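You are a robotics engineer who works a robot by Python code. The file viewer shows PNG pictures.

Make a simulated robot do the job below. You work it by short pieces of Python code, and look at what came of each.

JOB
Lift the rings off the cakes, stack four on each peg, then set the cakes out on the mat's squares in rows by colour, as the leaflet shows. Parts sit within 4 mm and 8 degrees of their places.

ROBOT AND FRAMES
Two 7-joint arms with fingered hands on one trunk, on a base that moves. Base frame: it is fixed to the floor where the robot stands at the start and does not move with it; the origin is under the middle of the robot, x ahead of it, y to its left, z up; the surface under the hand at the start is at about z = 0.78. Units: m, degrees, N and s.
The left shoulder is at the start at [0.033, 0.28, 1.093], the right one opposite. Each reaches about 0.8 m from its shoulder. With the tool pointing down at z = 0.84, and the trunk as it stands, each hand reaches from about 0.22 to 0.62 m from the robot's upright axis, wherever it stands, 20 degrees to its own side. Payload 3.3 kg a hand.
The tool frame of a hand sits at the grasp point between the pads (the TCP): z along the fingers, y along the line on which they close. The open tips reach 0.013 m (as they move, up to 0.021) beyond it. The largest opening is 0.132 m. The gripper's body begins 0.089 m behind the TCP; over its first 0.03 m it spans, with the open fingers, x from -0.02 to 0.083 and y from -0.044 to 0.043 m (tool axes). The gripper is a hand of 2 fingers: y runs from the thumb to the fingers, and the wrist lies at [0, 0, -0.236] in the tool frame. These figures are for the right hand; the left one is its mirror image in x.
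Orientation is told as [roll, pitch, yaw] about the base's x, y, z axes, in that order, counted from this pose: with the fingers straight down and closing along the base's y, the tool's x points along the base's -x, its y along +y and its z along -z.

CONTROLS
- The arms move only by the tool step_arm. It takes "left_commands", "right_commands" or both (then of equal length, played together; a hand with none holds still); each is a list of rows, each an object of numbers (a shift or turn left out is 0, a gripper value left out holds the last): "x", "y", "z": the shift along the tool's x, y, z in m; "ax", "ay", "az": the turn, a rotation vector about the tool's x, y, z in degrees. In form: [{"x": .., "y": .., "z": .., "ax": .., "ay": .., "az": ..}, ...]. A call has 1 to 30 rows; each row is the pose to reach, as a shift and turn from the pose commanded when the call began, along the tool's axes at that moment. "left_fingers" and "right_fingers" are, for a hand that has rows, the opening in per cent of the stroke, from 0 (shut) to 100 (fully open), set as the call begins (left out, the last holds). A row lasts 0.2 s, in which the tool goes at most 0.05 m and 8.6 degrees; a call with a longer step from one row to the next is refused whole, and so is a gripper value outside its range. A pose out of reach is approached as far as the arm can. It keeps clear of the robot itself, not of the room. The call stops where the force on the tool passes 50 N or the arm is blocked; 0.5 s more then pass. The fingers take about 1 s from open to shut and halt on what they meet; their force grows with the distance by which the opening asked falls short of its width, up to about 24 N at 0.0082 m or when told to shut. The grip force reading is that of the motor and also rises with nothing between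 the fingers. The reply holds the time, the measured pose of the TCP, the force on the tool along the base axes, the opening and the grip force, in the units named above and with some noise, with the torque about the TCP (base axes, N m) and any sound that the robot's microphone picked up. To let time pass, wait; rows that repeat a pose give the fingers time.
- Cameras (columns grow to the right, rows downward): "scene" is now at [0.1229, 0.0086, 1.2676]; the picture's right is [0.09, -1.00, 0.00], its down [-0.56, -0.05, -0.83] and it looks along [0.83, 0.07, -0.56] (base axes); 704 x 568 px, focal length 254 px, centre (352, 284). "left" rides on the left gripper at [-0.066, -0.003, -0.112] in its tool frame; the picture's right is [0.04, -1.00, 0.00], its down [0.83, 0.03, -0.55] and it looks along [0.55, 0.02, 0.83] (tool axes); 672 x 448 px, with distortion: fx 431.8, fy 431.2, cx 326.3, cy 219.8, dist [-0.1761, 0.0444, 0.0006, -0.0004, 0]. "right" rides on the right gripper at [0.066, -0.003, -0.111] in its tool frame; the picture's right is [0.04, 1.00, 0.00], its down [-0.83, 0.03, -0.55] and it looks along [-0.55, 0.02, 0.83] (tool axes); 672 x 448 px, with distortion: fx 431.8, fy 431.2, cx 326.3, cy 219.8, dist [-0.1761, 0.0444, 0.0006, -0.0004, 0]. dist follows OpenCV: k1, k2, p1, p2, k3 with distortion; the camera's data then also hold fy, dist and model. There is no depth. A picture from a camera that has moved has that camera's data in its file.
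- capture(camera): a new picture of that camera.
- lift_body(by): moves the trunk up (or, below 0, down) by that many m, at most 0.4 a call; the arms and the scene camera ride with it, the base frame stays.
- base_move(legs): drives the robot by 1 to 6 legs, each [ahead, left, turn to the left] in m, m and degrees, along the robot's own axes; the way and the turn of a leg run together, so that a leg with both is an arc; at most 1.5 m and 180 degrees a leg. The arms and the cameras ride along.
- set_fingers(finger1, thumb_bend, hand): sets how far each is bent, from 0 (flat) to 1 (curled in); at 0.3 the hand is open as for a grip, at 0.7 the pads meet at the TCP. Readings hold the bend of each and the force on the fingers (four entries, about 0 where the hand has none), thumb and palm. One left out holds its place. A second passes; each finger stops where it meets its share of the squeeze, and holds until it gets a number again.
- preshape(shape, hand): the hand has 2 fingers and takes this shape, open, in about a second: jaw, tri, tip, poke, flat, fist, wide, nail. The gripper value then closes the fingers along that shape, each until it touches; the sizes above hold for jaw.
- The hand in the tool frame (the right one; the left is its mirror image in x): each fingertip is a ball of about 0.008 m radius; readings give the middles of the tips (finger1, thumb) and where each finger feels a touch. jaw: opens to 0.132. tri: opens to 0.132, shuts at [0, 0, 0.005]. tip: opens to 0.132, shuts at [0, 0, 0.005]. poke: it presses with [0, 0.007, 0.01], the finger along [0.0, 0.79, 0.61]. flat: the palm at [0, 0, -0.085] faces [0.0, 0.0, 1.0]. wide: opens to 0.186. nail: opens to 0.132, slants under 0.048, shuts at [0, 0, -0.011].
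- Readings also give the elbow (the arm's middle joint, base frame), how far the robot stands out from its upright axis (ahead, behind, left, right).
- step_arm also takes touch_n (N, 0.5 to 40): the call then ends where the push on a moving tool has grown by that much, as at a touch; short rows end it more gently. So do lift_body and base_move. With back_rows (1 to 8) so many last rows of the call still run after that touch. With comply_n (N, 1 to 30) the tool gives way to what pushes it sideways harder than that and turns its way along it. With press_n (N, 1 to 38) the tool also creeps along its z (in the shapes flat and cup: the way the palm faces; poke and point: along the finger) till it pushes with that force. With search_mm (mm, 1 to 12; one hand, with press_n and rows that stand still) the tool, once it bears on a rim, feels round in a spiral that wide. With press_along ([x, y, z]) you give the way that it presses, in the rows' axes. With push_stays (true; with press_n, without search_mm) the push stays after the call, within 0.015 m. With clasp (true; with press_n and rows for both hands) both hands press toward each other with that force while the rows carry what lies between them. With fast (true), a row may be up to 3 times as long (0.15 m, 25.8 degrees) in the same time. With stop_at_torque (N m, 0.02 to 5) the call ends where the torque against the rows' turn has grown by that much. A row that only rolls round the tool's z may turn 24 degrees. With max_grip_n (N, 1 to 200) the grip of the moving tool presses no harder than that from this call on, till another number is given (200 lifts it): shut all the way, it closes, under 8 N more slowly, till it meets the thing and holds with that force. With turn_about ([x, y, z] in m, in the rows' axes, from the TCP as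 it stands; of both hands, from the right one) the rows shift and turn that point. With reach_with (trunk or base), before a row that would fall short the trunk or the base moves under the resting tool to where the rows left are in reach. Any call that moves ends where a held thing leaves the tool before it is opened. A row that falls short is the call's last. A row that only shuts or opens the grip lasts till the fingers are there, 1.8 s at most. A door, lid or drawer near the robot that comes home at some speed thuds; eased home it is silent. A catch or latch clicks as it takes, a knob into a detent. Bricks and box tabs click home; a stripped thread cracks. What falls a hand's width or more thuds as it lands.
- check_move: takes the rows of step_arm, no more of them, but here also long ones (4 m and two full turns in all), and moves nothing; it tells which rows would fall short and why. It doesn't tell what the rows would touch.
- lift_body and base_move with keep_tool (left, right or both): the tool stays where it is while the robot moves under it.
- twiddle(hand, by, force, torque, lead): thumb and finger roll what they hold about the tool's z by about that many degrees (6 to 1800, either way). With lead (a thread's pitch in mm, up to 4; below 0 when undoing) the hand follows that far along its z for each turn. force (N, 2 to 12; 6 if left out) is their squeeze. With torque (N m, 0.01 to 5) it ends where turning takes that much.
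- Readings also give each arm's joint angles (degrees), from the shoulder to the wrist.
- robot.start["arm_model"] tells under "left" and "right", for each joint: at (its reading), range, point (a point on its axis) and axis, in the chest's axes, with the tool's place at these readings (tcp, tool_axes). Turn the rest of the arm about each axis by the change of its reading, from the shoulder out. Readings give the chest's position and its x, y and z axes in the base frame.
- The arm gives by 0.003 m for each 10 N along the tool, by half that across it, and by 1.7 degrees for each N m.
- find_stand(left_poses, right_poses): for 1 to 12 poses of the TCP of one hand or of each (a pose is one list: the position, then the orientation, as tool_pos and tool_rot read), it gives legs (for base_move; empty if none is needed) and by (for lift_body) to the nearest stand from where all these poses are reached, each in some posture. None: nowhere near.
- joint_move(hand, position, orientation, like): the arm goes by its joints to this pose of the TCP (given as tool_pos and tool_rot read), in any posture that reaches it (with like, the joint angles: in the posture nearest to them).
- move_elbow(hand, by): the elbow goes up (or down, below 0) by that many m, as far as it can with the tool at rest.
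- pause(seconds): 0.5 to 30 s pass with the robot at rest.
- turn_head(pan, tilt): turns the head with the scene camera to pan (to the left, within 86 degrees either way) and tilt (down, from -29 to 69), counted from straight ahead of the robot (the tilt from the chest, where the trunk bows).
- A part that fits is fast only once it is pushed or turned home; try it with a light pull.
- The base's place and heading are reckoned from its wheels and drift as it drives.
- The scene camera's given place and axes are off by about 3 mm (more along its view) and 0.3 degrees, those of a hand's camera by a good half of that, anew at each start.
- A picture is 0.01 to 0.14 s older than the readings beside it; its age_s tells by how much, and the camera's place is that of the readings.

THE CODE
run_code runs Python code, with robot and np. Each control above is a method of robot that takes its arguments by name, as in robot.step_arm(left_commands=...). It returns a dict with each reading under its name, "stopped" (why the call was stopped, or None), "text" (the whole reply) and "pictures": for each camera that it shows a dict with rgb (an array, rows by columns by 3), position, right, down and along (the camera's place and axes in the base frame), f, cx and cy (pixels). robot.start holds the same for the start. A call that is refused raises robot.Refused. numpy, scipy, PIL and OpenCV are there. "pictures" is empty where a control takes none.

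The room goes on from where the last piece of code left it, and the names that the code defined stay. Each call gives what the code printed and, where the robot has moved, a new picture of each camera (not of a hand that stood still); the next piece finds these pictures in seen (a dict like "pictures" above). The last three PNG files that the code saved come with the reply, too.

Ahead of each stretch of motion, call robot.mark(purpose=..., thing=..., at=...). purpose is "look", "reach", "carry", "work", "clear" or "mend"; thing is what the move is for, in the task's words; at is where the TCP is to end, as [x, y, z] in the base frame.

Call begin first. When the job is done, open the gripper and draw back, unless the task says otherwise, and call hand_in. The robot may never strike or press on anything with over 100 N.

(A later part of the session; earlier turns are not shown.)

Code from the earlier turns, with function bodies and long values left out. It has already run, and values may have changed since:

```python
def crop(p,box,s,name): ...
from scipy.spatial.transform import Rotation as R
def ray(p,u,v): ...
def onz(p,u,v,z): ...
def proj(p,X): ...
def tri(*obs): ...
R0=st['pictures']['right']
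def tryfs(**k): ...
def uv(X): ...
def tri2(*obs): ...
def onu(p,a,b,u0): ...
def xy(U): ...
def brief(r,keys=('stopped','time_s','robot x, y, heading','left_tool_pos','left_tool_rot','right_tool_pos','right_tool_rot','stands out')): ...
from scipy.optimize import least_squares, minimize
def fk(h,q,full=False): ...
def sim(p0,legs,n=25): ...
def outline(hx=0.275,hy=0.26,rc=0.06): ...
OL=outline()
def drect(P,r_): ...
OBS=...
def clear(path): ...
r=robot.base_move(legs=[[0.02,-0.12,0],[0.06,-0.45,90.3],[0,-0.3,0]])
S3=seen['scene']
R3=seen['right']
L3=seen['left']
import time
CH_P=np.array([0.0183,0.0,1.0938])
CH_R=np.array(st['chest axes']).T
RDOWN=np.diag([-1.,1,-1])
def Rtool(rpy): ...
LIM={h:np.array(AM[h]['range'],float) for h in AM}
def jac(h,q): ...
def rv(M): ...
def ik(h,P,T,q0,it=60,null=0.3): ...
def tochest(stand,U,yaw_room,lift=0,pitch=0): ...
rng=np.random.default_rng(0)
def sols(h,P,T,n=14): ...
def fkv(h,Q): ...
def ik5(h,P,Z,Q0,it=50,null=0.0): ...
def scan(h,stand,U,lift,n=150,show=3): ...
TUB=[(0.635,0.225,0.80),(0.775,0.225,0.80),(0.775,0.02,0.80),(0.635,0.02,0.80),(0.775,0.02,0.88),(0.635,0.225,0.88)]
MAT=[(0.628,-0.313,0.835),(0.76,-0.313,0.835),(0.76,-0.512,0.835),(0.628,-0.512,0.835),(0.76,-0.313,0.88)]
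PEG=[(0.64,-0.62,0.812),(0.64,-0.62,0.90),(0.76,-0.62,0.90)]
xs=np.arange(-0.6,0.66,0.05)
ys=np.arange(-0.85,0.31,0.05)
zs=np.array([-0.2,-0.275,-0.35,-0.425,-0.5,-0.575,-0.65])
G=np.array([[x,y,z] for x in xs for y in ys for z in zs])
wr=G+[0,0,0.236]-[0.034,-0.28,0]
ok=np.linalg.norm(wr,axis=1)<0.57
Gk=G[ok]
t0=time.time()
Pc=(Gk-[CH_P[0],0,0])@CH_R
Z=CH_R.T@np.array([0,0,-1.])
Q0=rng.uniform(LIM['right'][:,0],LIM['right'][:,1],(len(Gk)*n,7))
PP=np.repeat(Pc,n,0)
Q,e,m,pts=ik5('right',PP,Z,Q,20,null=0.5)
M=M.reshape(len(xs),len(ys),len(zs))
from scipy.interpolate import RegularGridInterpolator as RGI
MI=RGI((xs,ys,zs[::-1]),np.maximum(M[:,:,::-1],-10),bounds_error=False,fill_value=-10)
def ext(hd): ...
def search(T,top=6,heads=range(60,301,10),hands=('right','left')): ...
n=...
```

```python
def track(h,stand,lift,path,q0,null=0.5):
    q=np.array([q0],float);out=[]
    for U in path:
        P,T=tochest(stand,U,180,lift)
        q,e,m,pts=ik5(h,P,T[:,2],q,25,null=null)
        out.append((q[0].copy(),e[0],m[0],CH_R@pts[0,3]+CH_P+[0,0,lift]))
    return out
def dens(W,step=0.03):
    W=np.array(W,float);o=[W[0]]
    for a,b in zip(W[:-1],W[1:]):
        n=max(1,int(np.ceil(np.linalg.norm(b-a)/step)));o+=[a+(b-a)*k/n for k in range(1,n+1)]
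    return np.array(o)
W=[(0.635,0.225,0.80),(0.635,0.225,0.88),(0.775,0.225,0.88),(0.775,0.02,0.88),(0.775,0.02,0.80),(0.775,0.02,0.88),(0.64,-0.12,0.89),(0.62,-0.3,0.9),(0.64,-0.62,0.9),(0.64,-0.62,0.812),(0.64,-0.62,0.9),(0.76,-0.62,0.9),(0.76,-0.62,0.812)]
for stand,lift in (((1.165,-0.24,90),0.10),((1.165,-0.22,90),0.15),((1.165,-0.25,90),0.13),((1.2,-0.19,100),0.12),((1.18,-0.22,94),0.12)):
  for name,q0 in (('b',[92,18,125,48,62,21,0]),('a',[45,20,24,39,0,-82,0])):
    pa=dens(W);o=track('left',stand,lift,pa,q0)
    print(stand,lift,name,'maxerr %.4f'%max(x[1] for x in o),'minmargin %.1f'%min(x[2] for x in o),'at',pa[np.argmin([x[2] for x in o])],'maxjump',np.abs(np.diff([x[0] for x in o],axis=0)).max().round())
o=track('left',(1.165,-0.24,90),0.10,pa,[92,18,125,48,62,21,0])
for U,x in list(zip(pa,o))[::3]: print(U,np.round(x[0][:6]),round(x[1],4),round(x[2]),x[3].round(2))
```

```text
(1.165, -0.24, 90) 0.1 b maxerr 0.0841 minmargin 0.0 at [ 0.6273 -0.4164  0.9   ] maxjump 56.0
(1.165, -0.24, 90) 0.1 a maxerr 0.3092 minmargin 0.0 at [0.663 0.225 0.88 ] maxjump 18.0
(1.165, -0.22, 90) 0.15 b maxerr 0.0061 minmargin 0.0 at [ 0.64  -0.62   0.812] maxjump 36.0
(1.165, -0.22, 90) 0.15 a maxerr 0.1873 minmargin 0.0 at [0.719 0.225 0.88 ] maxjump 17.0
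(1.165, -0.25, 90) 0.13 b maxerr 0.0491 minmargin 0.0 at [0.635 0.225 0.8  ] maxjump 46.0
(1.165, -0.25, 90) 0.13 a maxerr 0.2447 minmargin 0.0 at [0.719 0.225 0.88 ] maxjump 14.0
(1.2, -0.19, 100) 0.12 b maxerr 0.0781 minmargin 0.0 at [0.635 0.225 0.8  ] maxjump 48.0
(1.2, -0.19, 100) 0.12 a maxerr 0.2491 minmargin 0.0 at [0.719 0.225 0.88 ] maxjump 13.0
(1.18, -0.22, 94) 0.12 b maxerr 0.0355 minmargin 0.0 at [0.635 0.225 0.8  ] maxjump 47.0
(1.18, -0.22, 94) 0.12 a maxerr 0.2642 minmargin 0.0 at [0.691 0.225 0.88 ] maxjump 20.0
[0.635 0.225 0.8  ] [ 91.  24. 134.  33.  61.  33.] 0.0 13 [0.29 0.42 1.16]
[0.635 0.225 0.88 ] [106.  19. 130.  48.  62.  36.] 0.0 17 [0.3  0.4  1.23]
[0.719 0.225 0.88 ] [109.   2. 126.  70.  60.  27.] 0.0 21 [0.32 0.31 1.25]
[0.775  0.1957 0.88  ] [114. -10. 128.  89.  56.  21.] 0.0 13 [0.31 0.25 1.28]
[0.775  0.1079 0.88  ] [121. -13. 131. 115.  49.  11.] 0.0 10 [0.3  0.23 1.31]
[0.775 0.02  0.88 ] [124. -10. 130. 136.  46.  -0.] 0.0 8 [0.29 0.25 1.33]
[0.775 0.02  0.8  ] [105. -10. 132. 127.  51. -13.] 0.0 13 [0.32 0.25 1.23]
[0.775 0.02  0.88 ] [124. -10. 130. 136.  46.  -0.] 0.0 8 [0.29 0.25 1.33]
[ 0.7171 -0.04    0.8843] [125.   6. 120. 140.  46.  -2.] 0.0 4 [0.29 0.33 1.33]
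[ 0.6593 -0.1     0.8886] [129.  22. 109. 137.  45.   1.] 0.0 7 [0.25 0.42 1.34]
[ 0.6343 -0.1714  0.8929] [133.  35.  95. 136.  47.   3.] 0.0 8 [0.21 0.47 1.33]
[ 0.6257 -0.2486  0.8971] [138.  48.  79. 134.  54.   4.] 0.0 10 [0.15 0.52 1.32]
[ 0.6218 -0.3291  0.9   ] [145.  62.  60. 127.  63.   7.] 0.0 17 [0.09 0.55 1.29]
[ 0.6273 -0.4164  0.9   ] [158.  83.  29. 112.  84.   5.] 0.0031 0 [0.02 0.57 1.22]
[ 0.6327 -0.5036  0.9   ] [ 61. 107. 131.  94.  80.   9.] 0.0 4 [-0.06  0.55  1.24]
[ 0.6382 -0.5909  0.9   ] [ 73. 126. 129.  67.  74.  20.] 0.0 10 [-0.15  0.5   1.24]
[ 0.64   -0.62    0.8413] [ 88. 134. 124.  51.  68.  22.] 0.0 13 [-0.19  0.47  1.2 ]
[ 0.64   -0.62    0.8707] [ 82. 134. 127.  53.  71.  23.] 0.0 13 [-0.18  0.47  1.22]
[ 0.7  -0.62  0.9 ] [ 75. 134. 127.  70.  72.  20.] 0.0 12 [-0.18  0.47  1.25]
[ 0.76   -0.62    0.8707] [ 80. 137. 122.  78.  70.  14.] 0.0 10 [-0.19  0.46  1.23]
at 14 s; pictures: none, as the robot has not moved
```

```python
def rpy_of(T): return R.from_matrix(T@RDOWN).as_euler('xyz',degrees=True)
def pose(rd,h): return np.array(rd[h+'_tool_pos'],float),Rtool(rd[h+'_tool_rot'])
def mkrows(P0,T0,poses):
    rows=[]
    for P,T in poses:
        d=T0.T@(np.array(P)-P0);a=R.from_matrix(T0.T@T).as_rotvec(degrees=True)
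        rows.append(dict(x=float(d[0]),y=float(d[1]),z=float(d[2]),ax=float(a[0]),ay=float(a[1]),az=float(a[2])))
    return rows
last=r
def body2base(rd,Pb,yaw,pitch=0):
    x,y,hd=rd['robot x, y, heading'];c,s=np.cos(np.radians(hd)),np.sin(np.radians(hd))
    return np.array([x+c*Pb[0]-s*Pb[1],y+s*Pb[0]+c*Pb[1],Pb[2]]),Rtool([0,pitch,yaw+hd])
def room2body(stand,U):
    c,s=np.cos(np.radians(stand[2])),np.sin(np.radians(stand[2]));d=np.array(U[:2])-stand[:2]
    return np.array([c*d[0]+s*d[1],-s*d[0]+c*d[1],U[2]])
P0,T0=pose(last,'left')
stand=np.array((1.165,-0.24,90))
for lift in (0.08,0.14,0.2):
  for ysgn in (1,):
    W=[(0.775,0.12,0.95),(0.635,0.225,0.88),(0.635,0.225,0.80),(0.775,0.02,0.88),(0.775,0.02,0.80),(0.775,0.02,0.88),(0.64,-0.12,0.89),(0.62,-0.3,0.9),(0.63,-0.45,0.9),(0.64,-0.62,0.9),(0.64,-0.62,0.812),(0.76,-0.62,0.9),(0.76,-0.62,0.812)]
    yw=[10,20,20,20,20,20,50,80,110,130,130,130,130]
    ps=[body2base(last,room2body(stand,U)-[0,0,lift],y) for U,y in zip(W,yw)]
    print(lift,robot.check_move(left_commands=mkrows(P0,T0,ps))['text'].split('\n')[0])
```

```text
0.08 left hand would fall short: row 7, 8, 9, 10, 11, 12, 13 (row 7: joint 3, 4, 5 at its end (1 is at the shoulder); short by 0.147 m and 23.0 degrees; another posture of the arm reaches the last pose; with reach_with the robot looks for a place from which the rows are in reach)
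0.14 left hand would fall short: row 10, 11, 12, 13 (row 10: joint 2, 3 at its end (1 is at the shoulder); short by 0.169 m and 20.0 degrees; another posture of the arm reaches the last pose; with reach_with the robot looks for a place from which the rows are in reach)
0.2 left hand would fall short: row 3, 9, 10, 11, 12, 13 (row 3: joint 3 at its end (1 is at the shoulder); short by 0.01 m and 0.0 degrees; another posture of the arm reaches the last pose; with reach_with the robot looks for a place from which the rows are in reach)
at 14 s; pictures: scene
```

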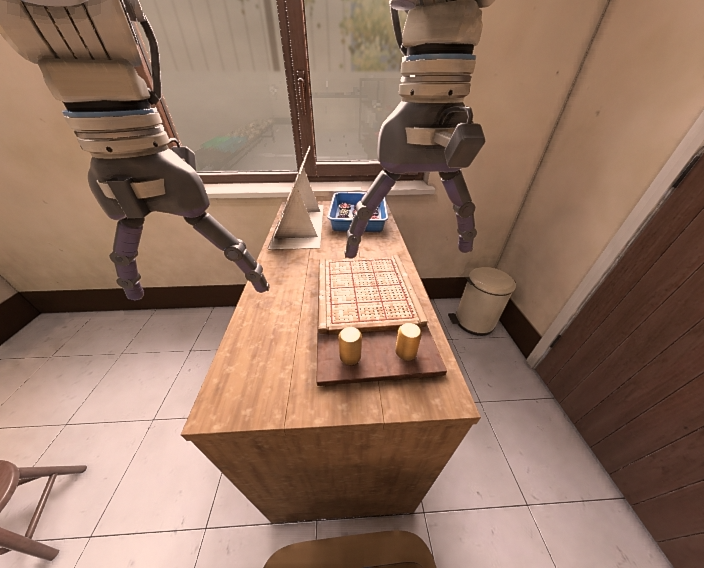

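```python
import re
def chk(h,ps,rd=None):
    rd=rd or last
    P0,T0=pose(rd,h);t=robot.check_move(**{h+'_commands':mkrows(P0,T0,ps)})['text'].split('\n')[0]
    m=re.search(r'short: row ([\d, ]+)',t)
    return ([int(x) for x in m.group(1).replace(',',' ').split()] if m else []),t
t0=time.time()
azs=list(range(-40,141,10))
print('           ',' '.join('%4d'%a for a in azs))
for dz in (-0.28,-0.36,-0.44,-0.52):
  for rho in (0.25,0.32,0.4,0.47,0.51,0.535):
    if np.hypot(rho,dz+0.236)>0.562: continue
    def pp(a): return body2base(last,[0.034+rho*np.cos(np.radians(a)),-0.28-rho*np.sin(np.radians(a)),1.094+dz],-a*0.6)
    res={}
    for seq in ([a for a in azs if a>=0],[a for a in azs[::-1] if a<=0]):
        bad,t=chk('right',[pp(a) for a in seq])
        for i,a in enumerate(seq): res[a]=(i+1) not in bad
    print('%5.2f %5.3f'%(dz,rho),' '.join('   #' if res[a] else '   .' for a in azs))
print(time.time()-t0)
```

```text
             -40  -30  -20  -10    0   10   20   30   40   50   60   70   80   90  100  110  120  130  140
-0.28 0.250    #    #    #    #    #    #    #    #    .    .    .    .    .    .    .    .    .    .    .
-0.28 0.320    #    #    #    #    #    #    #    #    #    .    .    .    .    .    .    .    .    .    .
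-0.28 0.400    #    #    #    #    #    #    #    #    #    .    .    .    .    .    .    .    .    .    .
-0.28 0.470    .    #    #    #    #    #    #    #    #    #    #    .    .    .    .    .    .    .    .
-0.28 0.510    .    .    #    #    #    #    #    #    #    #    .    .    .    .    .    .    .    .    .
-0.28 0.535    .    .    .    .    .    .    .    .    .    .    .    .    .    .    .    #    #    .    .
-0.36 0.250    #    #    #    #    #    #    #    #    #    #    #    #    #    #    #    #    #    #    .
-0.36 0.320    #    #    #    #    #    #    #    #    #    #    #    #    #    #    #    #    #    #    .
-0.36 0.400    #    #    #    #    #    #    #    #    #    #    #    #    #    #    #    #    #    #    .
-0.36 0.470    .    #    #    #    #    #    #    #    #    #    #    #    #    #    #    #    #    #    .
-0.36 0.510    .    .    #    #    #    #    #    #    #    #    #    #    #    #    #    #    #    #    #
-0.36 0.535    .    .    .    .    .    .    .    .    .    .    .    .    #    #    .    .    .    .    .
-0.44 0.250    #    #    #    #    #    #    #    #    #    #    #    #    #    #    #    #    #    .    .
-0.44 0.320    #    #    #    #    #    #    #    #    #    #    #    #    #    #    #    #    #    #    .
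-0.44 0.400    #    #    #    #    #    #    #    #    #    #    #    #    #    #    #    #    #    #    .
-0.44 0.470    .    #    #    #    #    #    #    #    #    #    #    #    #    #    #    #    #    #    #
-0.44 0.510    .    .    .    .    .    .    .    .    #    #    #    #    #    #    #    #    #    #    #
-0.52 0.250    #    #    #    #    #    #    #    #    #    #    #    #    #    #    #    #    #    #    #
-0.52 0.320    #    #    #    #    #    #    #    #    #    #    #    #    #    #    #    #    #    #    #
-0.52 0.400    #    #    #    #    #    #    #    #    #    #    #    #    #    #    #    #    #    #    #
-0.52 0.470    .    .    .    #    #    #    #    #    #    #    #    #    #    #    #    #    #    #    #
20.736793518066406
at 14 s; pictures: scene
```

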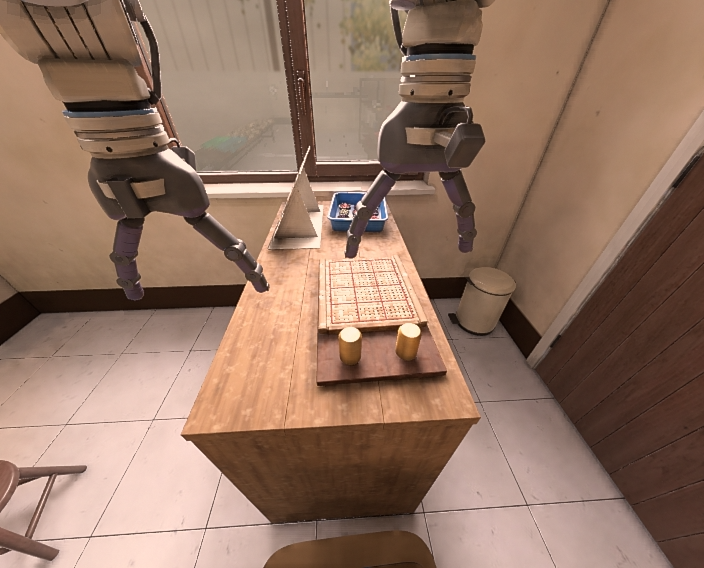

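```python
for a,b in [(162,0),(177,170),(192,300),(213,446)]: print('far edge',uv(onz(R3,a,b,.78)))
for a,b in [(203,84),(400,82),(580,88),(671,94)]: print('end edge',uv(onz(L3,a,b,.78)))
print('shelf?',uv(onz(L3,545,300,0)))
OL=outline(0.26,0.26,0.06)
# table frame: far-right corner at (0.875,-0.765) in odometry, turned by -1.3 deg
rot=np.radians(-1.3);C=np.array([0.875,-0.765])
pr=uv(last['robot x, y, heading'][:2]);d=pr-C
p0=np.r_[np.array([[np.cos(rot),np.sin(rot)],[-np.sin(rot),np.cos(rot)]])@d+[0.875,-0.755],last['robot x, y, heading'][2]-8.3+1.3]
print(p0)
OBS['bin']=(1.42,1.7,0.04,0.3);OBS['pedal']=(1.33,1.45,0.12,0.25)
def endcost(x):
    legs=[[x[0],x[1],0],[x[2],x[3],180-p0[2]]]
    pa=sim(p0,legs,12);c=clear(pa)
    return ((pa[-1,:2]-[1.235,-0.72])**2).sum()*20-min(c['table'],c['shelf'],c['wall'],0.075)*5
s=minimize(endcost,[0,-0.25,0,-0.55],method='Nelder-Mead',options=dict(maxfev=300));x=s.x
legs=[[x[0],x[1],0],[x[2],x[3],180-p0[2]]];pa=sim(p0,legs);print(np.round(legs,3),pa[-1],clear(pa))
```

```text
far edge [ 0.8787 -0.7113  0.78  ]
far edge [ 0.883  -0.5283  0.78  ]
far edge [ 0.8905 -0.3244  0.78  ]
far edge [0.9088 0.0908 0.78  ]
end edge [ 0.3401 -0.7553  0.78  ]
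end edge [ 0.5258 -0.7598  0.78  ]
end edge [ 0.7085 -0.763   0.78  ]
end edge [ 0.8173 -0.7651  0.78  ]
shelf? [ 1.3018 -1.8484  0.    ]
[ 0.6297 -1.081  92.    ]
[[-0.001 -0.265  0.   ]
 [ 0.    -0.541 88.   ]] [  1.2348  -0.7202 180.    ] {'table': 0.057, 'shelf': 0.098, 'wall': 0.1, 'stool': 0.704, 'side': 0.843, 'lwall': 0.81, 'bin': 0.5, 'pedal': 0.58}
at 14 s; pictures: none, as the robot has not moved
```

```python
robot.mark(purpose="reach",thing="rings on the cakes (drive round the table)",at=list(xy([0.85,-0.38,1.26])))
r=robot.lift_body(by=0.16);brief(r,('stopped','chest position','chest axes','right_tool_pos','left_tool_pos'))
robot.turn_head(pan=-35,tilt=45)
r=robot.base_move(legs=[[0,-0.265,0],[0,-0.555,88],[0,-0.2,0]]);last=r
brief(r); print(uv(r['robot x, y, heading'][:2]))
```

```text
stopped None
chest position [0.7699, -0.9776, 1.2529]
chest axes [[-0.1574, 0.9874, -0.0164], [-0.9875, -0.1574, -0.0004], [-0.003, 0.0161, 0.9999]]
right_tool_pos [0.8122, -0.5773, 1.2603]
left_tool_pos [0.5545, -0.6352, 1.228]
stopped None
time_s 25.7
robot x, y, heading [1.2918, -0.3484, -172.2]
left_tool_pos [0.9431, -0.5577, 1.2284]
left_tool_rot [0.0, 0.1, -171.9]
right_tool_pos [0.8875, -0.2999, 1.2626]
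right_tool_rot [-0.2, 0.1, -171.9]
stands out [0.47, 0.287, 0.352, 0.342]
[ 1.228  -0.5312]
at 26 s; pictures: scene, right, left
```

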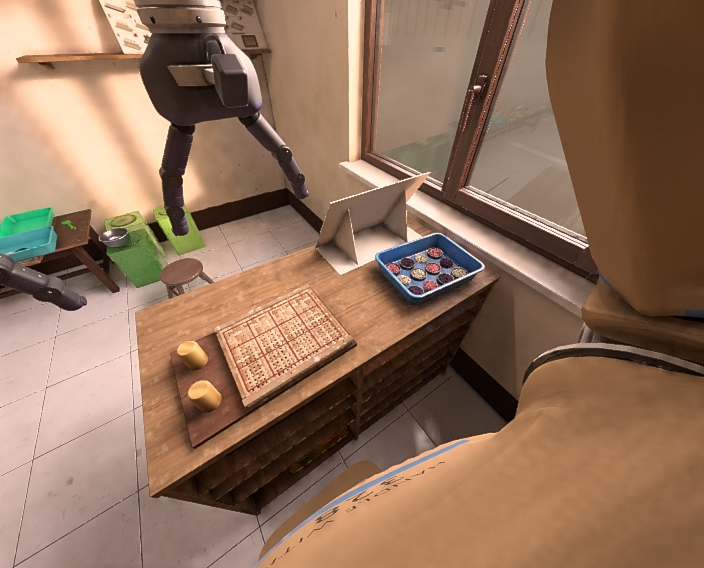

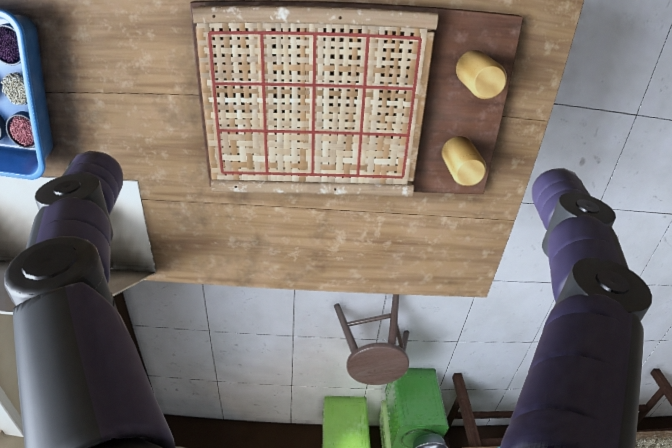

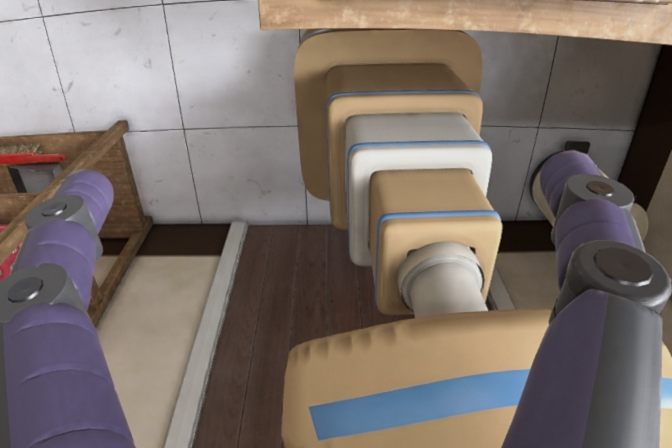

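```python
S4=seen['scene'];R4=seen['right'];L4=seen['left']
caps=[robot.capture(camera='scene')['pictures']['scene'] for _ in range(6)]
S4a=dict(caps[0]);S4a['rgb']=np.mean([c['rgb'] for c in caps],0).astype(np.uint8)
crop(S4a,(370,225,495,310),10,'a.png')
crop(R4,(0,0,70,190),7,'b.png')
crop(S4a,(160,275,370,455),6,'c.png')
for a,b in [(262,29),(470,30),(670,43)]: print('far edge',uv(onz(L4,a,b,.78)))
for a,b in [(151,497),(499,277),(136,312)]: print('corner',uv(onz(S4,a,b,.78)))
print(uv(onz(R4,487,296,.78)),uv(onz(R4,160,279,.78)),uv(onz(R4,583,0,.78)))
print('pedal',uv(onz(L4,565,143,0.03)),uv(onz(L4,589,143,0.03)),'bin',uv(onz(L4,531,190,0.0)),'door',uv(onz(L4,280,225,0)))
```

```text
far edge [ 0.8712 -0.7682  0.78  ]
far edge [ 0.8796 -0.5077  0.78  ]
far edge [ 0.8868 -0.2159  0.78  ]
corner [ 0.8813 -0.7663  0.78  ]
corner [0.9065 0.3349 0.78  ]
corner [ 0.343  -0.7518  0.78  ]
[ 0.348  -0.7515  0.78  ] [ 0.3682 -0.131   0.78  ] [ 0.8779 -0.767   0.78  ]
pedal [1.3738 0.1152 0.03  ] [1.3741 0.2084 0.03  ] bin [1.5764 0.0432 0.    ] door [ 1.6929 -0.8967  0.    ]
at 26 s; pictures: a.png, b.png, c.png
```

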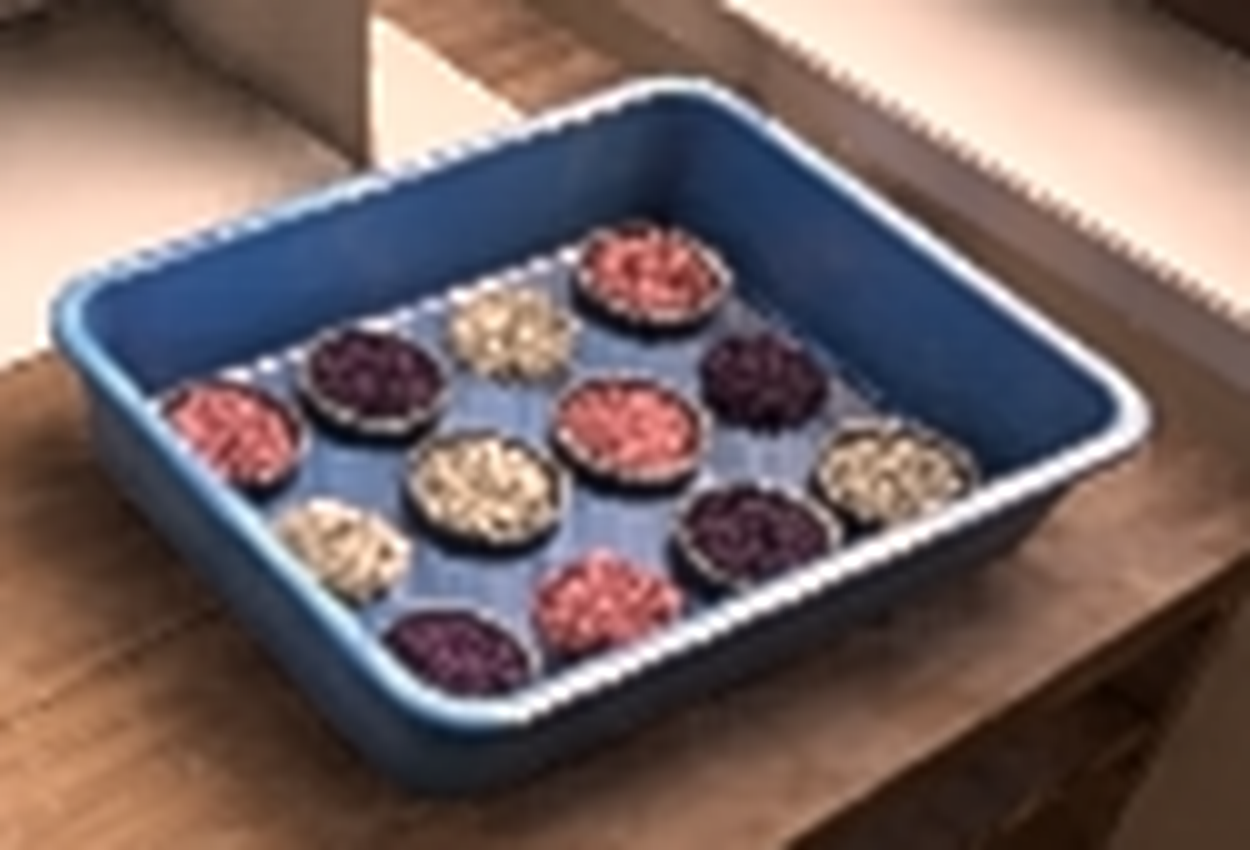

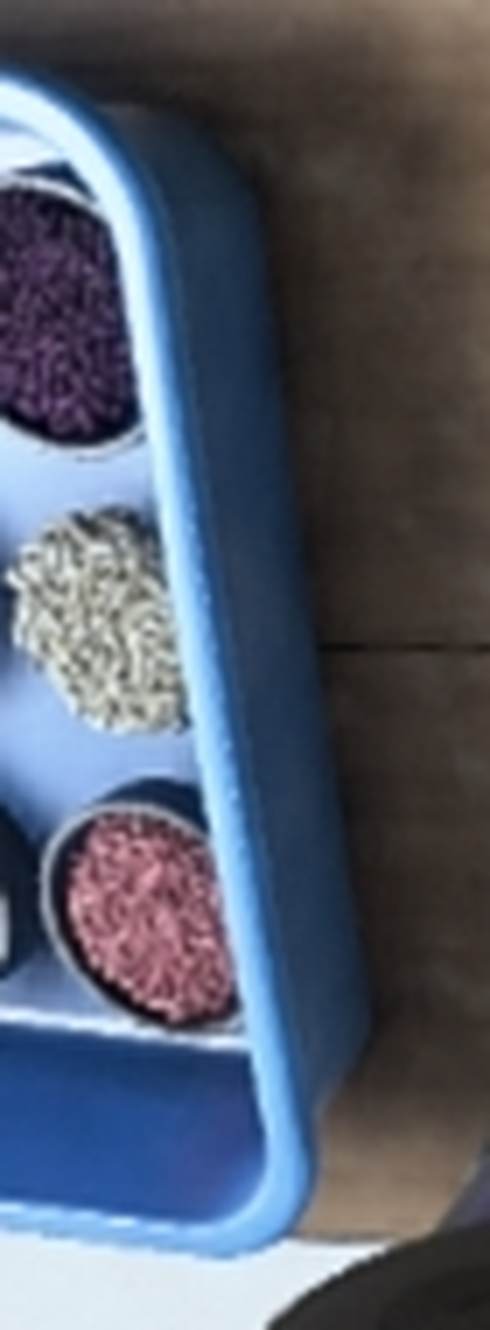

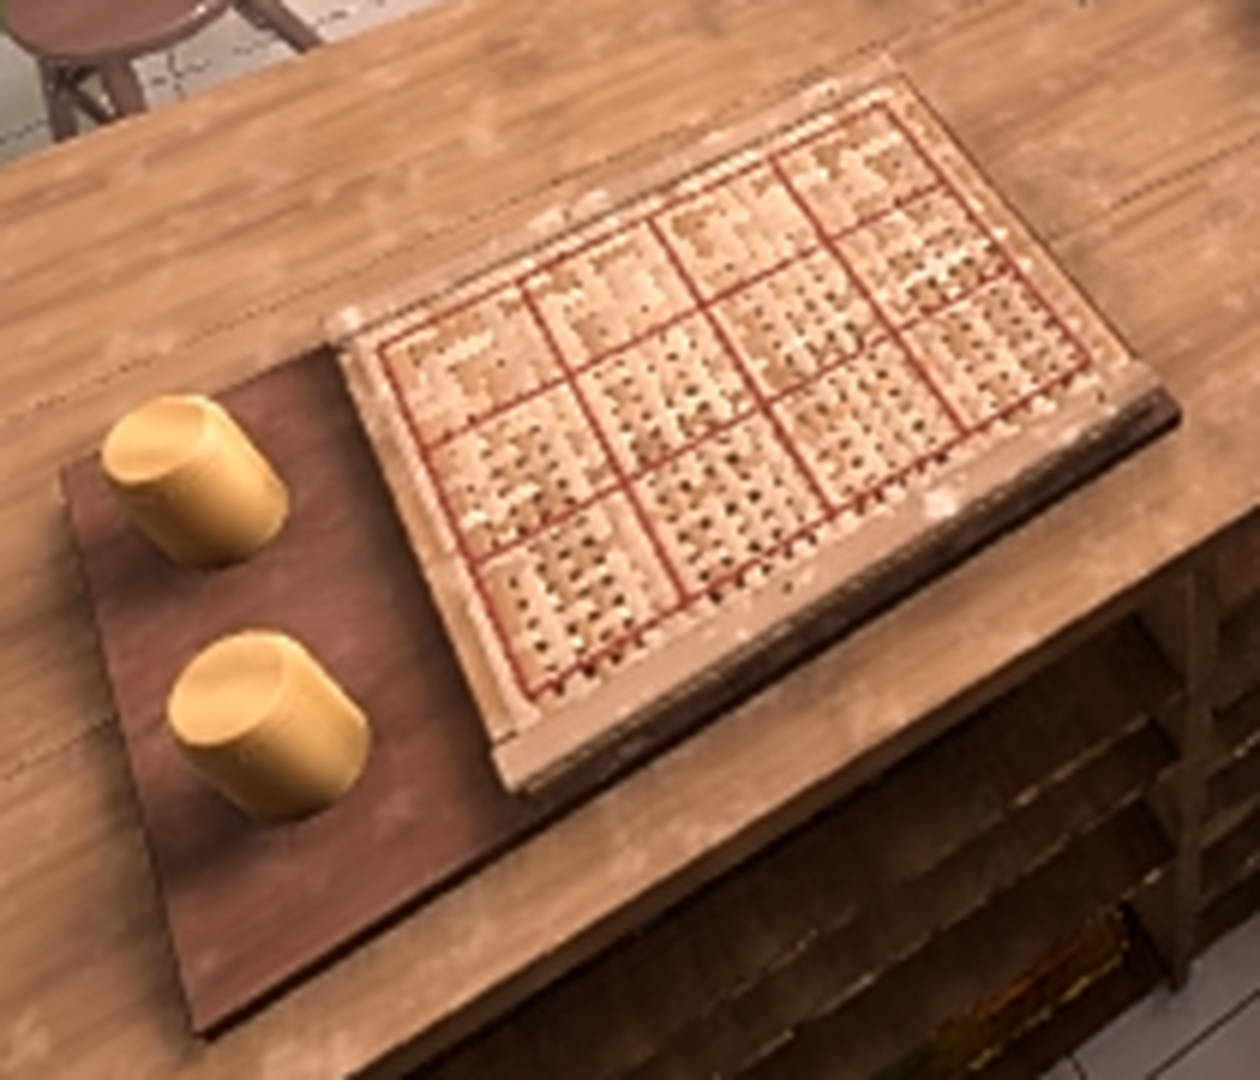

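```python
th=np.radians(6.7)
def c2p(x,y,box,s): return box[0]+(x+0.5)/s-0.5,box[1]+(y+0.5)/s-0.5
for a,b in [(262,29),(470,30),(670,43)]: print('far edge',uv(onz(L4,a,b,.78)))
for a,b in [(151,497),(499,277),(136,312)]: print('corner',uv(onz(S4,a,b,.78)))
print('robot',uv(last['robot x, y, heading'][:2]),last['robot x, y, heading'][2]-6.7+360)
B=(370,225)
CK={(0,0):(228,432),(0,1):(372,380),(0,2):(512,328),(0,3):(652,272),(1,0):(343,545),(1,1):(486,485),(1,2):(630,427),(1,3):(765,375),(2,0):(460,660),(2,1):(608,598),(2,2):(756,532),(2,3):(893,470)}
print('ring00',[uv(x) if i==0 else x for i,x in enumerate(tri((S4,*c2p(228,432,B,10)),(R4,*c2p(160,915,(0,0),7))))])
print('cake10',[uv(x) if i==0 else x for i,x in enumerate(tri((S4,*c2p(343,545,B,10)),(R4,*c2p(110,625,(0,0),7))))])
print('rim corner',[uv(x) if i==0 else x for i,x in enumerate(tri((S4,*c2p(65,315,B,10)),(R4,*c2p(280,1220,(0,0),7))))])
for k,(x,y) in CK.items(): print(k,uv(onz(S4,*c2p(x,y,B,10),0.802)))
for x,y in [(65,315),(690,85),(1135,415),(465,722)]: print('rim',uv(onz(S4,*c2p(x,y,B,10),0.848)))
B2=(160,275)
for n,a,b in [('pegA',(157,443),(470,173)),('pegB',(222,697),(490,82)),('g',(380,346),(406,178)),('g',(532,697),(419,37)),('g',(1088,358),(210,32)),('g',(878,107),(223,172)),('board',(195,1030),(523,15))]:
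    X,e=tri((S4,*c2p(*a,B2,6)),(R4,*b));print(n,uv(X),e)
for x,y in [(430,173),(325,207),(316,249),(341,274)]: print('leaflet',uv(onz(S4,x,y,1.042 if y<210 else 0.78)))
print('pedal',uv(onz(L4,565,143,0.03)),uv(onz(L4,589,143,0.03)),'bin',uv(onz(L4,531,190,0.0)),'door',uv(onz(L4,280,225,0)))
print('base',[room2body(np.array(last['robot x, y, heading']),onz(L4,a,b,0.2))[:2] for a,b in [(400,31),(295,80),(482,80),(305,42),(473,38)]])
```

```text
far edge [ 0.8923 -0.7436  0.78  ]
far edge [ 0.8935 -0.483   0.78  ]
far edge [ 0.8925 -0.191   0.78  ]
corner [ 0.9024 -0.7414  0.78  ]
corner [0.8968 0.3601 0.78  ]
corner [ 0.3638 -0.742   0.78  ]
robot [ 1.2423 -0.4967] 181.10000000000002
ring00 [array([0.6803, 0.0347, 0.8223]), [0.0003, 0.0003]]
cake10 [array([0.7407, 0.0347, 0.8153]), [0.0013, 0.0013]]
rim corner [array([0.6242, 0.0039, 0.851 ]), [0.0003, 0.0003]]
(0, 0) [0.6636 0.0519 0.802 ]
(0, 1) [0.6705 0.1152 0.802 ]
(0, 2) [0.6769 0.1802 0.802 ]
(0, 3) [0.6818 0.25   0.802 ]
(1, 0) [0.731  0.0472 0.802 ]
(1, 1) [0.7358 0.1101 0.802 ]
(1, 2) [0.7417 0.1757 0.802 ]
(1, 3) [0.7486 0.2392 0.802 ]
(2, 0) [0.7936 0.0427 0.802 ]
(2, 1) [0.7999 0.1049 0.802 ]
(2, 2) [0.8051 0.1716 0.802 ]
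(2, 3) [0.8098 0.2371 0.802 ]
rim [0.6215 0.006  0.848 ]
rim [0.6421 0.2977 0.848 ]
rim [0.8626 0.2755 0.848 ]
rim [ 0.8407 -0.0111  0.848 ]
pegA [ 0.6655 -0.608   0.862 ] [0.0013, 0.0013]
pegB [ 0.7906 -0.605   0.8631] [0.0017, 0.0017]
g [ 0.6352 -0.5275  0.8283] [0.0013, 0.0013]
g [ 0.8283 -0.5177  0.8223] [0.0011, 0.0011]
g [ 0.8209 -0.2626  0.833 ] [0.0003, 0.0003]
g [ 0.6291 -0.2708  0.8315] [0.0019, 0.0019]
board [ 0.869  -0.6507  0.8075] [0.001, 0.001]
leaflet [0.5316 0.3042 1.042 ]
leaflet [ 0.5413 -0.1383  1.042 ]
leaflet [ 0.3863 -0.1153  0.78  ]
leaflet [ 0.5693 -0.1089  0.78  ]
pedal [1.3701 0.1535 0.03  ] [1.3678 0.2467 0.03  ] bin [1.5746 0.0872 0.    ] door [ 1.7173 -0.8491  0.    ]
base [array([ 0.251 , -0.0238]), array([0.1304, 0.2502]), array([ 0.1223, -0.2538]), array([0.229 , 0.2182]), array([ 0.2342, -0.2157])]
at 26 s; pictures: none, as the robot has not moved
```

```python
OL=outline(0.252,0.252,0.068)
CAKE={k:uv(onz(S4,*c2p(x,y,B,10),0.815))[:2] for k,(x,y) in CK.items()}
PA,PB=np.array([0.665,-0.608]),np.array([0.79,-0.605])
def shoulder(stand):
    c,s=np.cos(np.radians(stand[2])),np.sin(np.radians(stand[2]));return np.array([stand[0]+c*0.023+s*0.28,stand[1]+s*0.023-c*0.28])
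def mkstand(vsh,H,gap=0.025):
    s_=np.array([0.897+gap+ext(H),0,H]);s_[1]=vsh-shoulder(s_)[1];return s_
def vpose(stand,U,fwd,dl=0): return body2base(last,room2body(stand,U)-[0,0,dl],fwd-stand[2])
def cycle(stand,c,p,zp,dl,ft=135,fp=225,zc=0.895):
    mid=[0.70,shoulder(stand)[1]+0.0,zc]
    Wp=[([0.73,-0.45,zc+0.02],fp),(mid,(ft+fp)/2),([*c,zc],ft),([*c,0.808],ft),([*c,zc],ft),(mid,(ft+fp)/2),([*p,zc],fp),([*p,zp],fp),([*p,zc],fp),(mid,(ft+fp)/2),([*c,zc],ft),([*c,0.808],ft)]
    return chk('right',[vpose(stand,U,f,dl) for U,f in Wp])
for H in (236,242,248):
  for dl in (0,0.03):
    s1=mkstand(-0.26,H);s2=mkstand(-0.17,H);o=[]
    for k in ((0,1),(2,0)): o.append(cycle(s1,CAKE[k],PA,0.812,dl))
    for k in ((0,3),(2,3)): o.append(cycle(s2,CAKE[k],PB,0.812,dl))
    o.append(cycle(s2,CAKE[(2,2)],(0.793,-0.298),0.838,dl));o.append(cycle(s2,CAKE[(2,0)],(0.664,-0.49),0.838,dl))
    print(H,dl,s1.round(3),[x[0] for x in o])
    for x in o:
        if x[0]: print('     ',x[1][28:150])
```

```text
236 0 [  1.245  -0.398 236.   ] [[4, 12], [], [4, 5, 12], [], [], []]
       row 4, 12 (row 4: joint 3 at its end (1 is at the shoulder); short by 0.004 m and 0.0 degrees; another posture of the arm
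       row 4, 5, 12 (row 4: joint 3 at its end (1 is at the shoulder); short by 0.054 m and 0.0 degrees; another posture of the 
236 0.03 [  1.245  -0.398 236.   ] [[4, 12], [], [4, 5, 11, 12], [], [], []]
       row 4, 12 (row 4: joint 3 at its end (1 is at the shoulder); short by 0.036 m and 0.0 degrees; another posture of the arm
       row 4, 5, 11, 12 (row 4: joint 3 at its end (1 is at the shoulder); short by 0.085 m and 0.0 degrees; another posture of 
242 0 [  1.238  -0.371 242.   ] [[], [], [4, 12], [], [], []]
       row 4, 12 (row 4: joint 3 at its end (1 is at the shoulder); short by 0.026 m and 0.0 degrees; another posture of the arm
242 0.03 [  1.238  -0.371 242.   ] [[], [], [4, 5, 12], [], [], []]
       row 4, 5, 12 (row 4: joint 3 at its end (1 is at the shoulder); short by 0.055 m and 0.0 degrees; another posture of the 
248 0 [  1.229  -0.344 248.   ] [[], [], [], [3, 4, 5, 11, 12], [4, 5, 12], []]
       row 3, 4, 5, 11, 12 (row 3: joint 2, 3 at its end (1 is at the shoulder); short by 0.046 m and 5.0 degrees; another postu
       row 4, 5, 12 (row 4: joint 2, 3 at its end (1 is at the shoulder); short by 0.066 m and 0.0 degrees; another posture of t
248 0.03 [  1.229  -0.344 248.   ] [[], [4, 12], [4, 12], [3, 4, 5, 6, 11, 12], [3, 4, 5, 11, 12], []]
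       row 4, 12 (row 4: joint 2, 3 at its end (1 is at the shoulder); short by 0.032 m and 0.0 degrees; another posture of the 
       row 4, 12 (row 4: joint 3 at its end (1 is at the shoulder); short by 0.022 m and 0.0 degrees; another posture of the arm
       row 3, 4, 5, 6, 11, 12 (row 3: joint 2, 3 at its end (1 is at the shoulder); short by 0.053 m and 6.0 degrees; another po
       row 3, 4, 5, 11, 12 (row 3: joint 2, 3 at its end (1 is at the shoulder); short by 0.007 m and 1.0 degrees; another postu
at 26 s; pictures: scene
```

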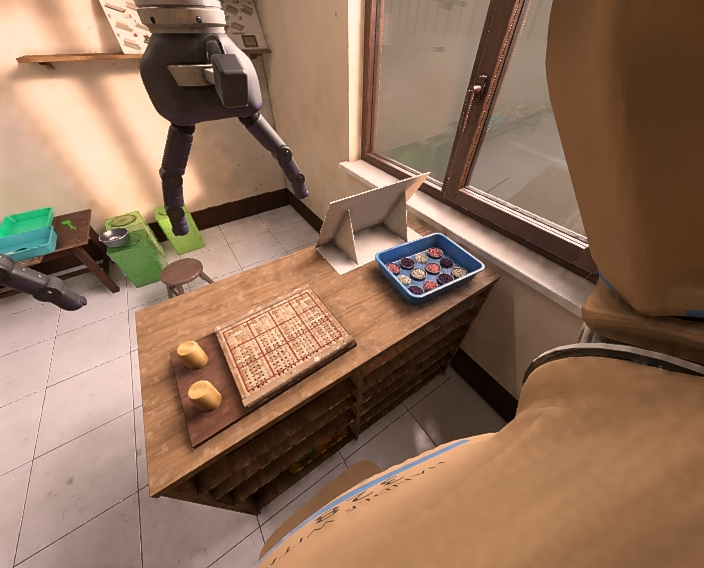

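```python
for H,vs,dl in ((242,-0.15,0),(242,-0.17,-0.02),(242,-0.15,-0.02),(242,-0.135,0),(242,-0.135,-0.02)):
    s2=mkstand(vs,H);o=[]
    for k in ((0,3),(2,3)): o.append(cycle(s2,CAKE[k],PB,0.812,dl))
    o.append(cycle(s2,CAKE[(2,2)],(0.793,-0.298),0.838,dl));o.append(cycle(s2,CAKE[(0,3)],(0.664,-0.49),0.838,dl))
    print(H,vs,dl,s2.round(3),[x[0] for x in o],clear([s2+[-0.02,-0.03,0]]))
    for x in o:
        if x[0]: print('     ',x[1][28:150])
s1=mkstand(-0.255,242)
print([cycle(s1,CAKE[k],PA,0.812,0)[0] for k in ((0,0),(0,1),(1,1),(2,0))])
print([cycle(s1,CAKE[k],PA,0.812,-0.02)[0] for k in ((0,0),(0,1),(1,1),(2,0))])
```

```text
242 -0.15 0 [  1.238  -0.261 242.   ] [[], [], [], []] {'table': 0.027, 'shelf': 0.706, 'wall': 0.066, 'stool': 1.239, 'side': 1.467, 'lwall': 0.425, 'bin': 0.135, 'pedal': 0.164}
242 -0.17 -0.02 [  1.238  -0.281 242.   ] [[4], [7], [], [4, 12]] {'table': 0.027, 'shelf': 0.686, 'wall': 0.066, 'stool': 1.238, 'side': 1.46, 'lwall': 0.445, 'bin': 0.153, 'pedal': 0.181}
       row 4 (row 4: joint 3 at its end (1 is at the shoulder); short by 0.004 m and 0.0 degrees; another posture of the arm rea
       row 7 (row 7: joint 5 at its end (1 is at the shoulder); short by 0.353 m and 36.0 degrees; another posture of the arm re
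       row 4, 12 (row 4: joint 3 at its end (1 is at the shoulder); short by 0.004 m and 0.0 degrees; another posture of the arm
242 -0.15 -0.02 [  1.238  -0.261 242.   ] [[2, 3, 4, 5, 6, 7], [2, 3, 4, 5, 6, 7], [2, 3, 4, 5, 6, 7], [2, 3, 4, 5, 6, 7]] {'table': 0.027, 'shelf': 0.706, 'wall': 0.066, 'stool': 1.239, 'side': 1.467, 'lwall': 0.425, 'bin': 0.135, 'pedal': 0.164}
       row 2, 3, 4, 5, 6, 7 (row 2: joint 5 at its end (1 is at the shoulder); short by 0.092 m and 14.0 degrees; another postur
       row 2, 3, 4, 5, 6, 7 (row 2: joint 5 at its end (1 is at the shoulder); short by 0.092 m and 14.0 degrees; another postur
       row 2, 3, 4, 5, 6, 7 (row 2: joint 5 at its end (1 is at the shoulder); short by 0.092 m and 14.0 degrees; another postur
       row 2, 3, 4, 5, 6, 7 (row 2: joint 5 at its end (1 is at the shoulder); short by 0.092 m and 14.0 degrees; another postur
242 -0.135 0 [  1.238  -0.246 242.   ] [[8], [8], [], []] {'table': 0.027, 'shelf': 0.721, 'wall': 0.066, 'stool': 1.24, 'side': 1.471, 'lwall': 0.41, 'bin': 0.122, 'pedal': 0.15}
       row 8 (row 8: joint 3 at its end (1 is at the shoulder); short by 0.021 m and 0.0 degrees; another posture of the arm rea
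       row 8 (row 8: joint 3 at its end (1 is at the shoulder); short by 0.021 m and 0.0 degrees; another posture of the arm rea
242 -0.135 -0.02 [  1.238  -0.246 242.   ] [[2, 3, 4, 5, 6, 7, 8], [2, 3, 4, 5, 6, 7, 8], [2, 3, 4, 5, 6, 7], [2, 3, 4, 5, 6, 7]] {'table': 0.027, 'shelf': 0.721, 'wall': 0.066, 'stool': 1.24, 'side': 1.471, 'lwall': 0.41, 'bin': 0.122, 'pedal': 0.15}
       row 2, 3, 4, 5, 6, 7, 8 (row 2: joint 3, 5 at its end (1 is at the shoulder); short by 0.091 m and 12.0 degrees; another 
       row 2, 3, 4, 5, 6, 7, 8 (row 2: joint 3, 5 at its end (1 is at the shoulder); short by 0.091 m and 12.0 degrees; another 
       row 2, 3, 4, 5, 6, 7 (row 2: joint 3, 5 at its end (1 is at the shoulder); short by 0.091 m and 12.0 degrees; another pos
       row 2, 3, 4, 5, 6, 7 (row 2: joint 3, 5 at its end (1 is at the shoulder); short by 0.091 m and 12.0 degrees; another pos
[[], [], [], []]
[[2, 3, 4, 5, 6, 7], [2, 3, 4, 5, 6, 7], [2, 3, 4, 5, 6, 7], [2, 3, 4, 5, 6, 7]]
at 26 s; pictures: scene
```

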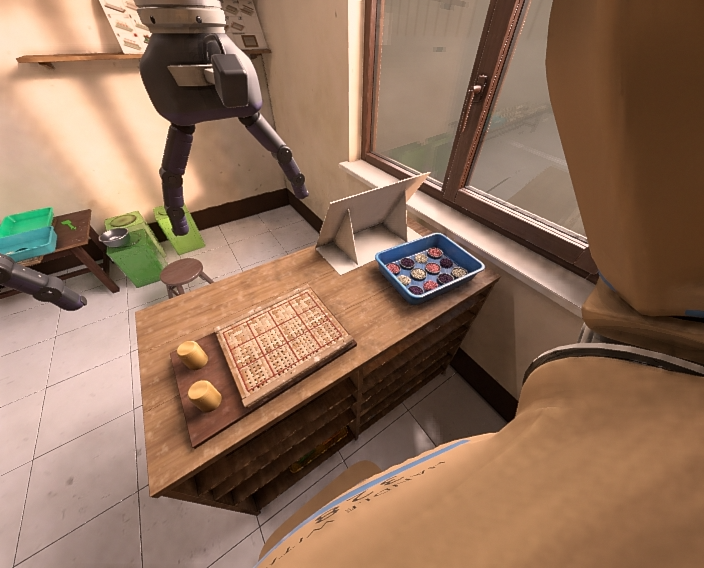

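```python
def cur_stand(rd): 
    p=uv(rd['robot x, y, heading'][:2]);return np.array([p[0],p[1],(rd['robot x, y, heading'][2]-np.degrees(th))%360])
def arcleg(a,b):
    d=b[:2]-a[:2];t=b[2]-a[2];L=np.linalg.norm(d);tr=np.radians(t)
    if abs(t)>1e-3: L*=tr/2/np.sin(tr/2)
    an=np.arctan2(d[1],d[0])-np.radians(a[2]+t/2);return [float(L*np.cos(an)),float(L*np.sin(an)),float(t)]
leg=arcleg(cur_stand(last),s1);OBS['table']=(0.36,0.897,-0.742,0.36);OBS['wall']=(1.67,2,-3,1)
pa=sim(cur_stand(last),[leg]);print(leg,pa[-1],clear(pa))
robot.mark(purpose="reach",thing="rings on the cakes (take the working stand)",at=list(xy([0.96,-0.667,1.26])))
robot.turn_head(pan=-55,tilt=50)
r=robot.base_move(legs=[leg]);last=r
brief(r);print(cur_stand(r),r['right_joint angles'],r['chest position'])
```

```text
[-0.06795145642494416, -0.11897994841282256, 60.89999999999998] [  1.2382  -0.3661 242.    ] {'table': 0.024, 'shelf': 0.497, 'wall': 0.086, 'stool': 1.256, 'side': 1.463, 'lwall': 0.5, 'bin': 0.17, 'pedal': 0.203}
stopped None
time_s 30.2
robot x, y, heading [1.2763, -0.2197, -110.4]
left_tool_pos [1.2909, -0.6286, 1.2292]
left_tool_rot [-0.1, 0.1, -110.4]
right_tool_pos [1.0392, -0.5545, 1.2611]
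right_tool_rot [-0.3, 0.2, -110.3]
stands out [0.47, 0.294, 0.352, 0.342]
[  1.242   -0.3671 242.9   ] [153.2, -13.6, -143.1, 63.1, -65.6, 82.9, 63.1] [1.2726, -0.226, 1.2532]
at 30 s; pictures: scene, right, left
```

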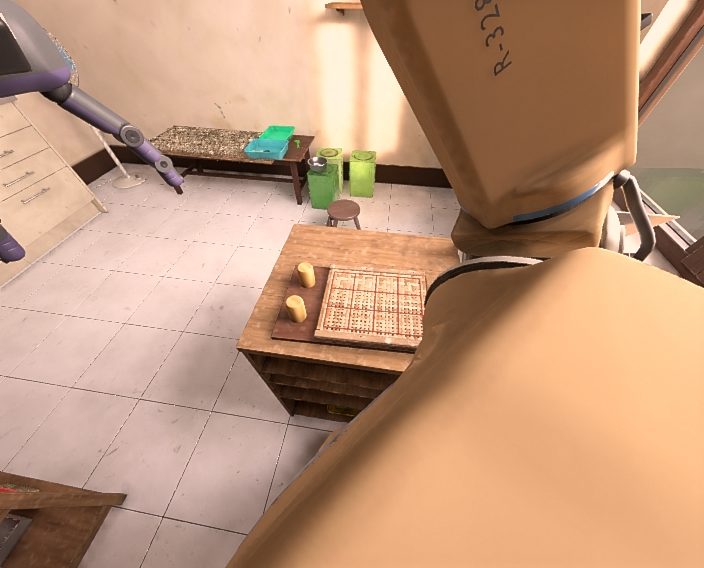

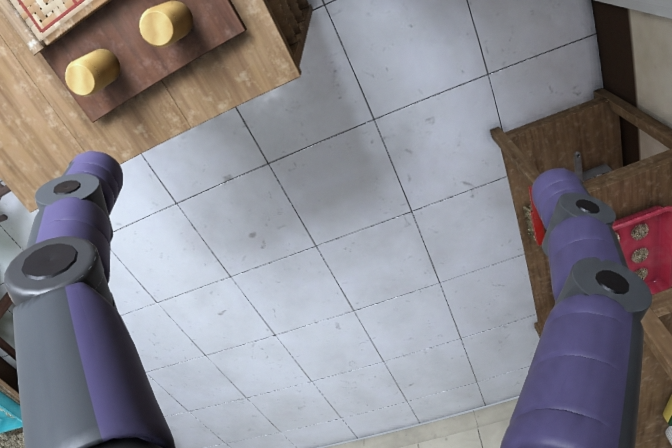

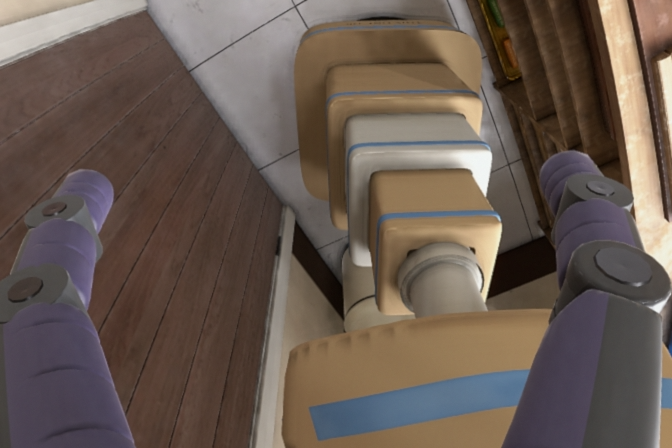

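```python
from scipy.interpolate import PchipInterpolator, CubicSpline
S5=seen['scene'];R5=seen['right']
THD=np.degrees(th)
def Tf(fwd,tilt=0):
    # tool down, camera looking along table heading fwd; tilt leans the fingers forward
    return R.from_euler('z',fwd+THD,degrees=True).as_matrix()@R.from_euler('y',-tilt,degrees=True).as_matrix()@RDOWN
def state(rd=None):
    rd=rd or last;P,T=pose(rd,'right');f=-T[:,0];return np.r_[uv(P),(np.degrees(np.arctan2(f[1],f[0]))-THD)%360]
def smooth(W,vmax=0.046,wmax=8.0,acc=0.022,vend=0.0,slow=None,vstart=0.0):
    # W: waypoints (u,v,z,fwd) ; returns samples one row apart
    W=np.array(W,float);sc=np.array([1,1,1,0.0008])
    s=np.r_[0,np.cumsum(np.linalg.norm(np.diff(W,axis=0)*sc,axis=1)+1e-6)]
    f=PchipInterpolator(s,W);ss=np.linspace(0,s[-1],1500);X=f(ss)
    dl=np.linalg.norm(np.diff(X[:,:3],axis=0),axis=1);da=np.abs(np.diff(X[:,3]))
    dl=np.maximum(dl,da/wmax*vmax)+1e-9
    lim=np.full(len(X),vmax)
    if slow is not None: lim=np.minimum(lim,slow(X))
    lim[0]=min(lim[0],max(vstart,0.004));lim[-1]=min(lim[-1],max(vend,0.004))
    for i in range(1,len(X)): lim[i]=min(lim[i],np.sqrt(lim[i-1]**2+2*acc*dl[i-1]))
    for i in range(len(X)-2,-1,-1): lim[i]=min(lim[i],np.sqrt(lim[i+1]**2+2*acc*dl[i]))
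    t=np.r_[0,np.cumsum(dl/((lim[1:]+lim[:-1])/2))];n=max(1,int(np.ceil(t[-1])))
    tt=np.linspace(0,t[-1],n+1)[1:]
    return np.array([np.interp(tt,t,X[:,k]) for k in range(4)]).T
def toposes(X): return [(xy(x[:3]),Tf(x[3])) for x in X]
CMD=list(pose(last,'right'))
def plan(W,**k):
    X=smooth([state()]+[list(w) for w in W],**k);ps=toposes(X)
    bad,t=chk('right',ps);return X,ps,bad,t
print(state(),shoulder(cur_stand(last)))
for zend in (0.93,0.915,0.90):
  for e in ((0.79,-0.01),(0.77,0.0)):
    X,ps,bad,t=plan([(0.80,-0.56,1.03,228),(0.71,-0.38,0.90,205),(0.69,-0.19,0.875,175),(0.73,-0.07,0.895,148),(*e,zend,131)])
    print(zend,e,len(X),bad,t[:140])
```

```text
[  0.9674  -0.672    1.2611 243.    ] [ 0.9822 -0.26  ]
0.93 (0.79, -0.01) 24 [] every row is in reach
0.93 (0.77, 0.0) 24 [] every row is in reach
0.915 (0.79, -0.01) 24 [] every row is in reach
0.915 (0.77, 0.0) 24 [] every row is in reach
0.9 (0.79, -0.01) 24 [] every row is in reach
0.9 (0.77, 0.0) 24 [] every row is in reach
at 30 s; pictures: scene
```

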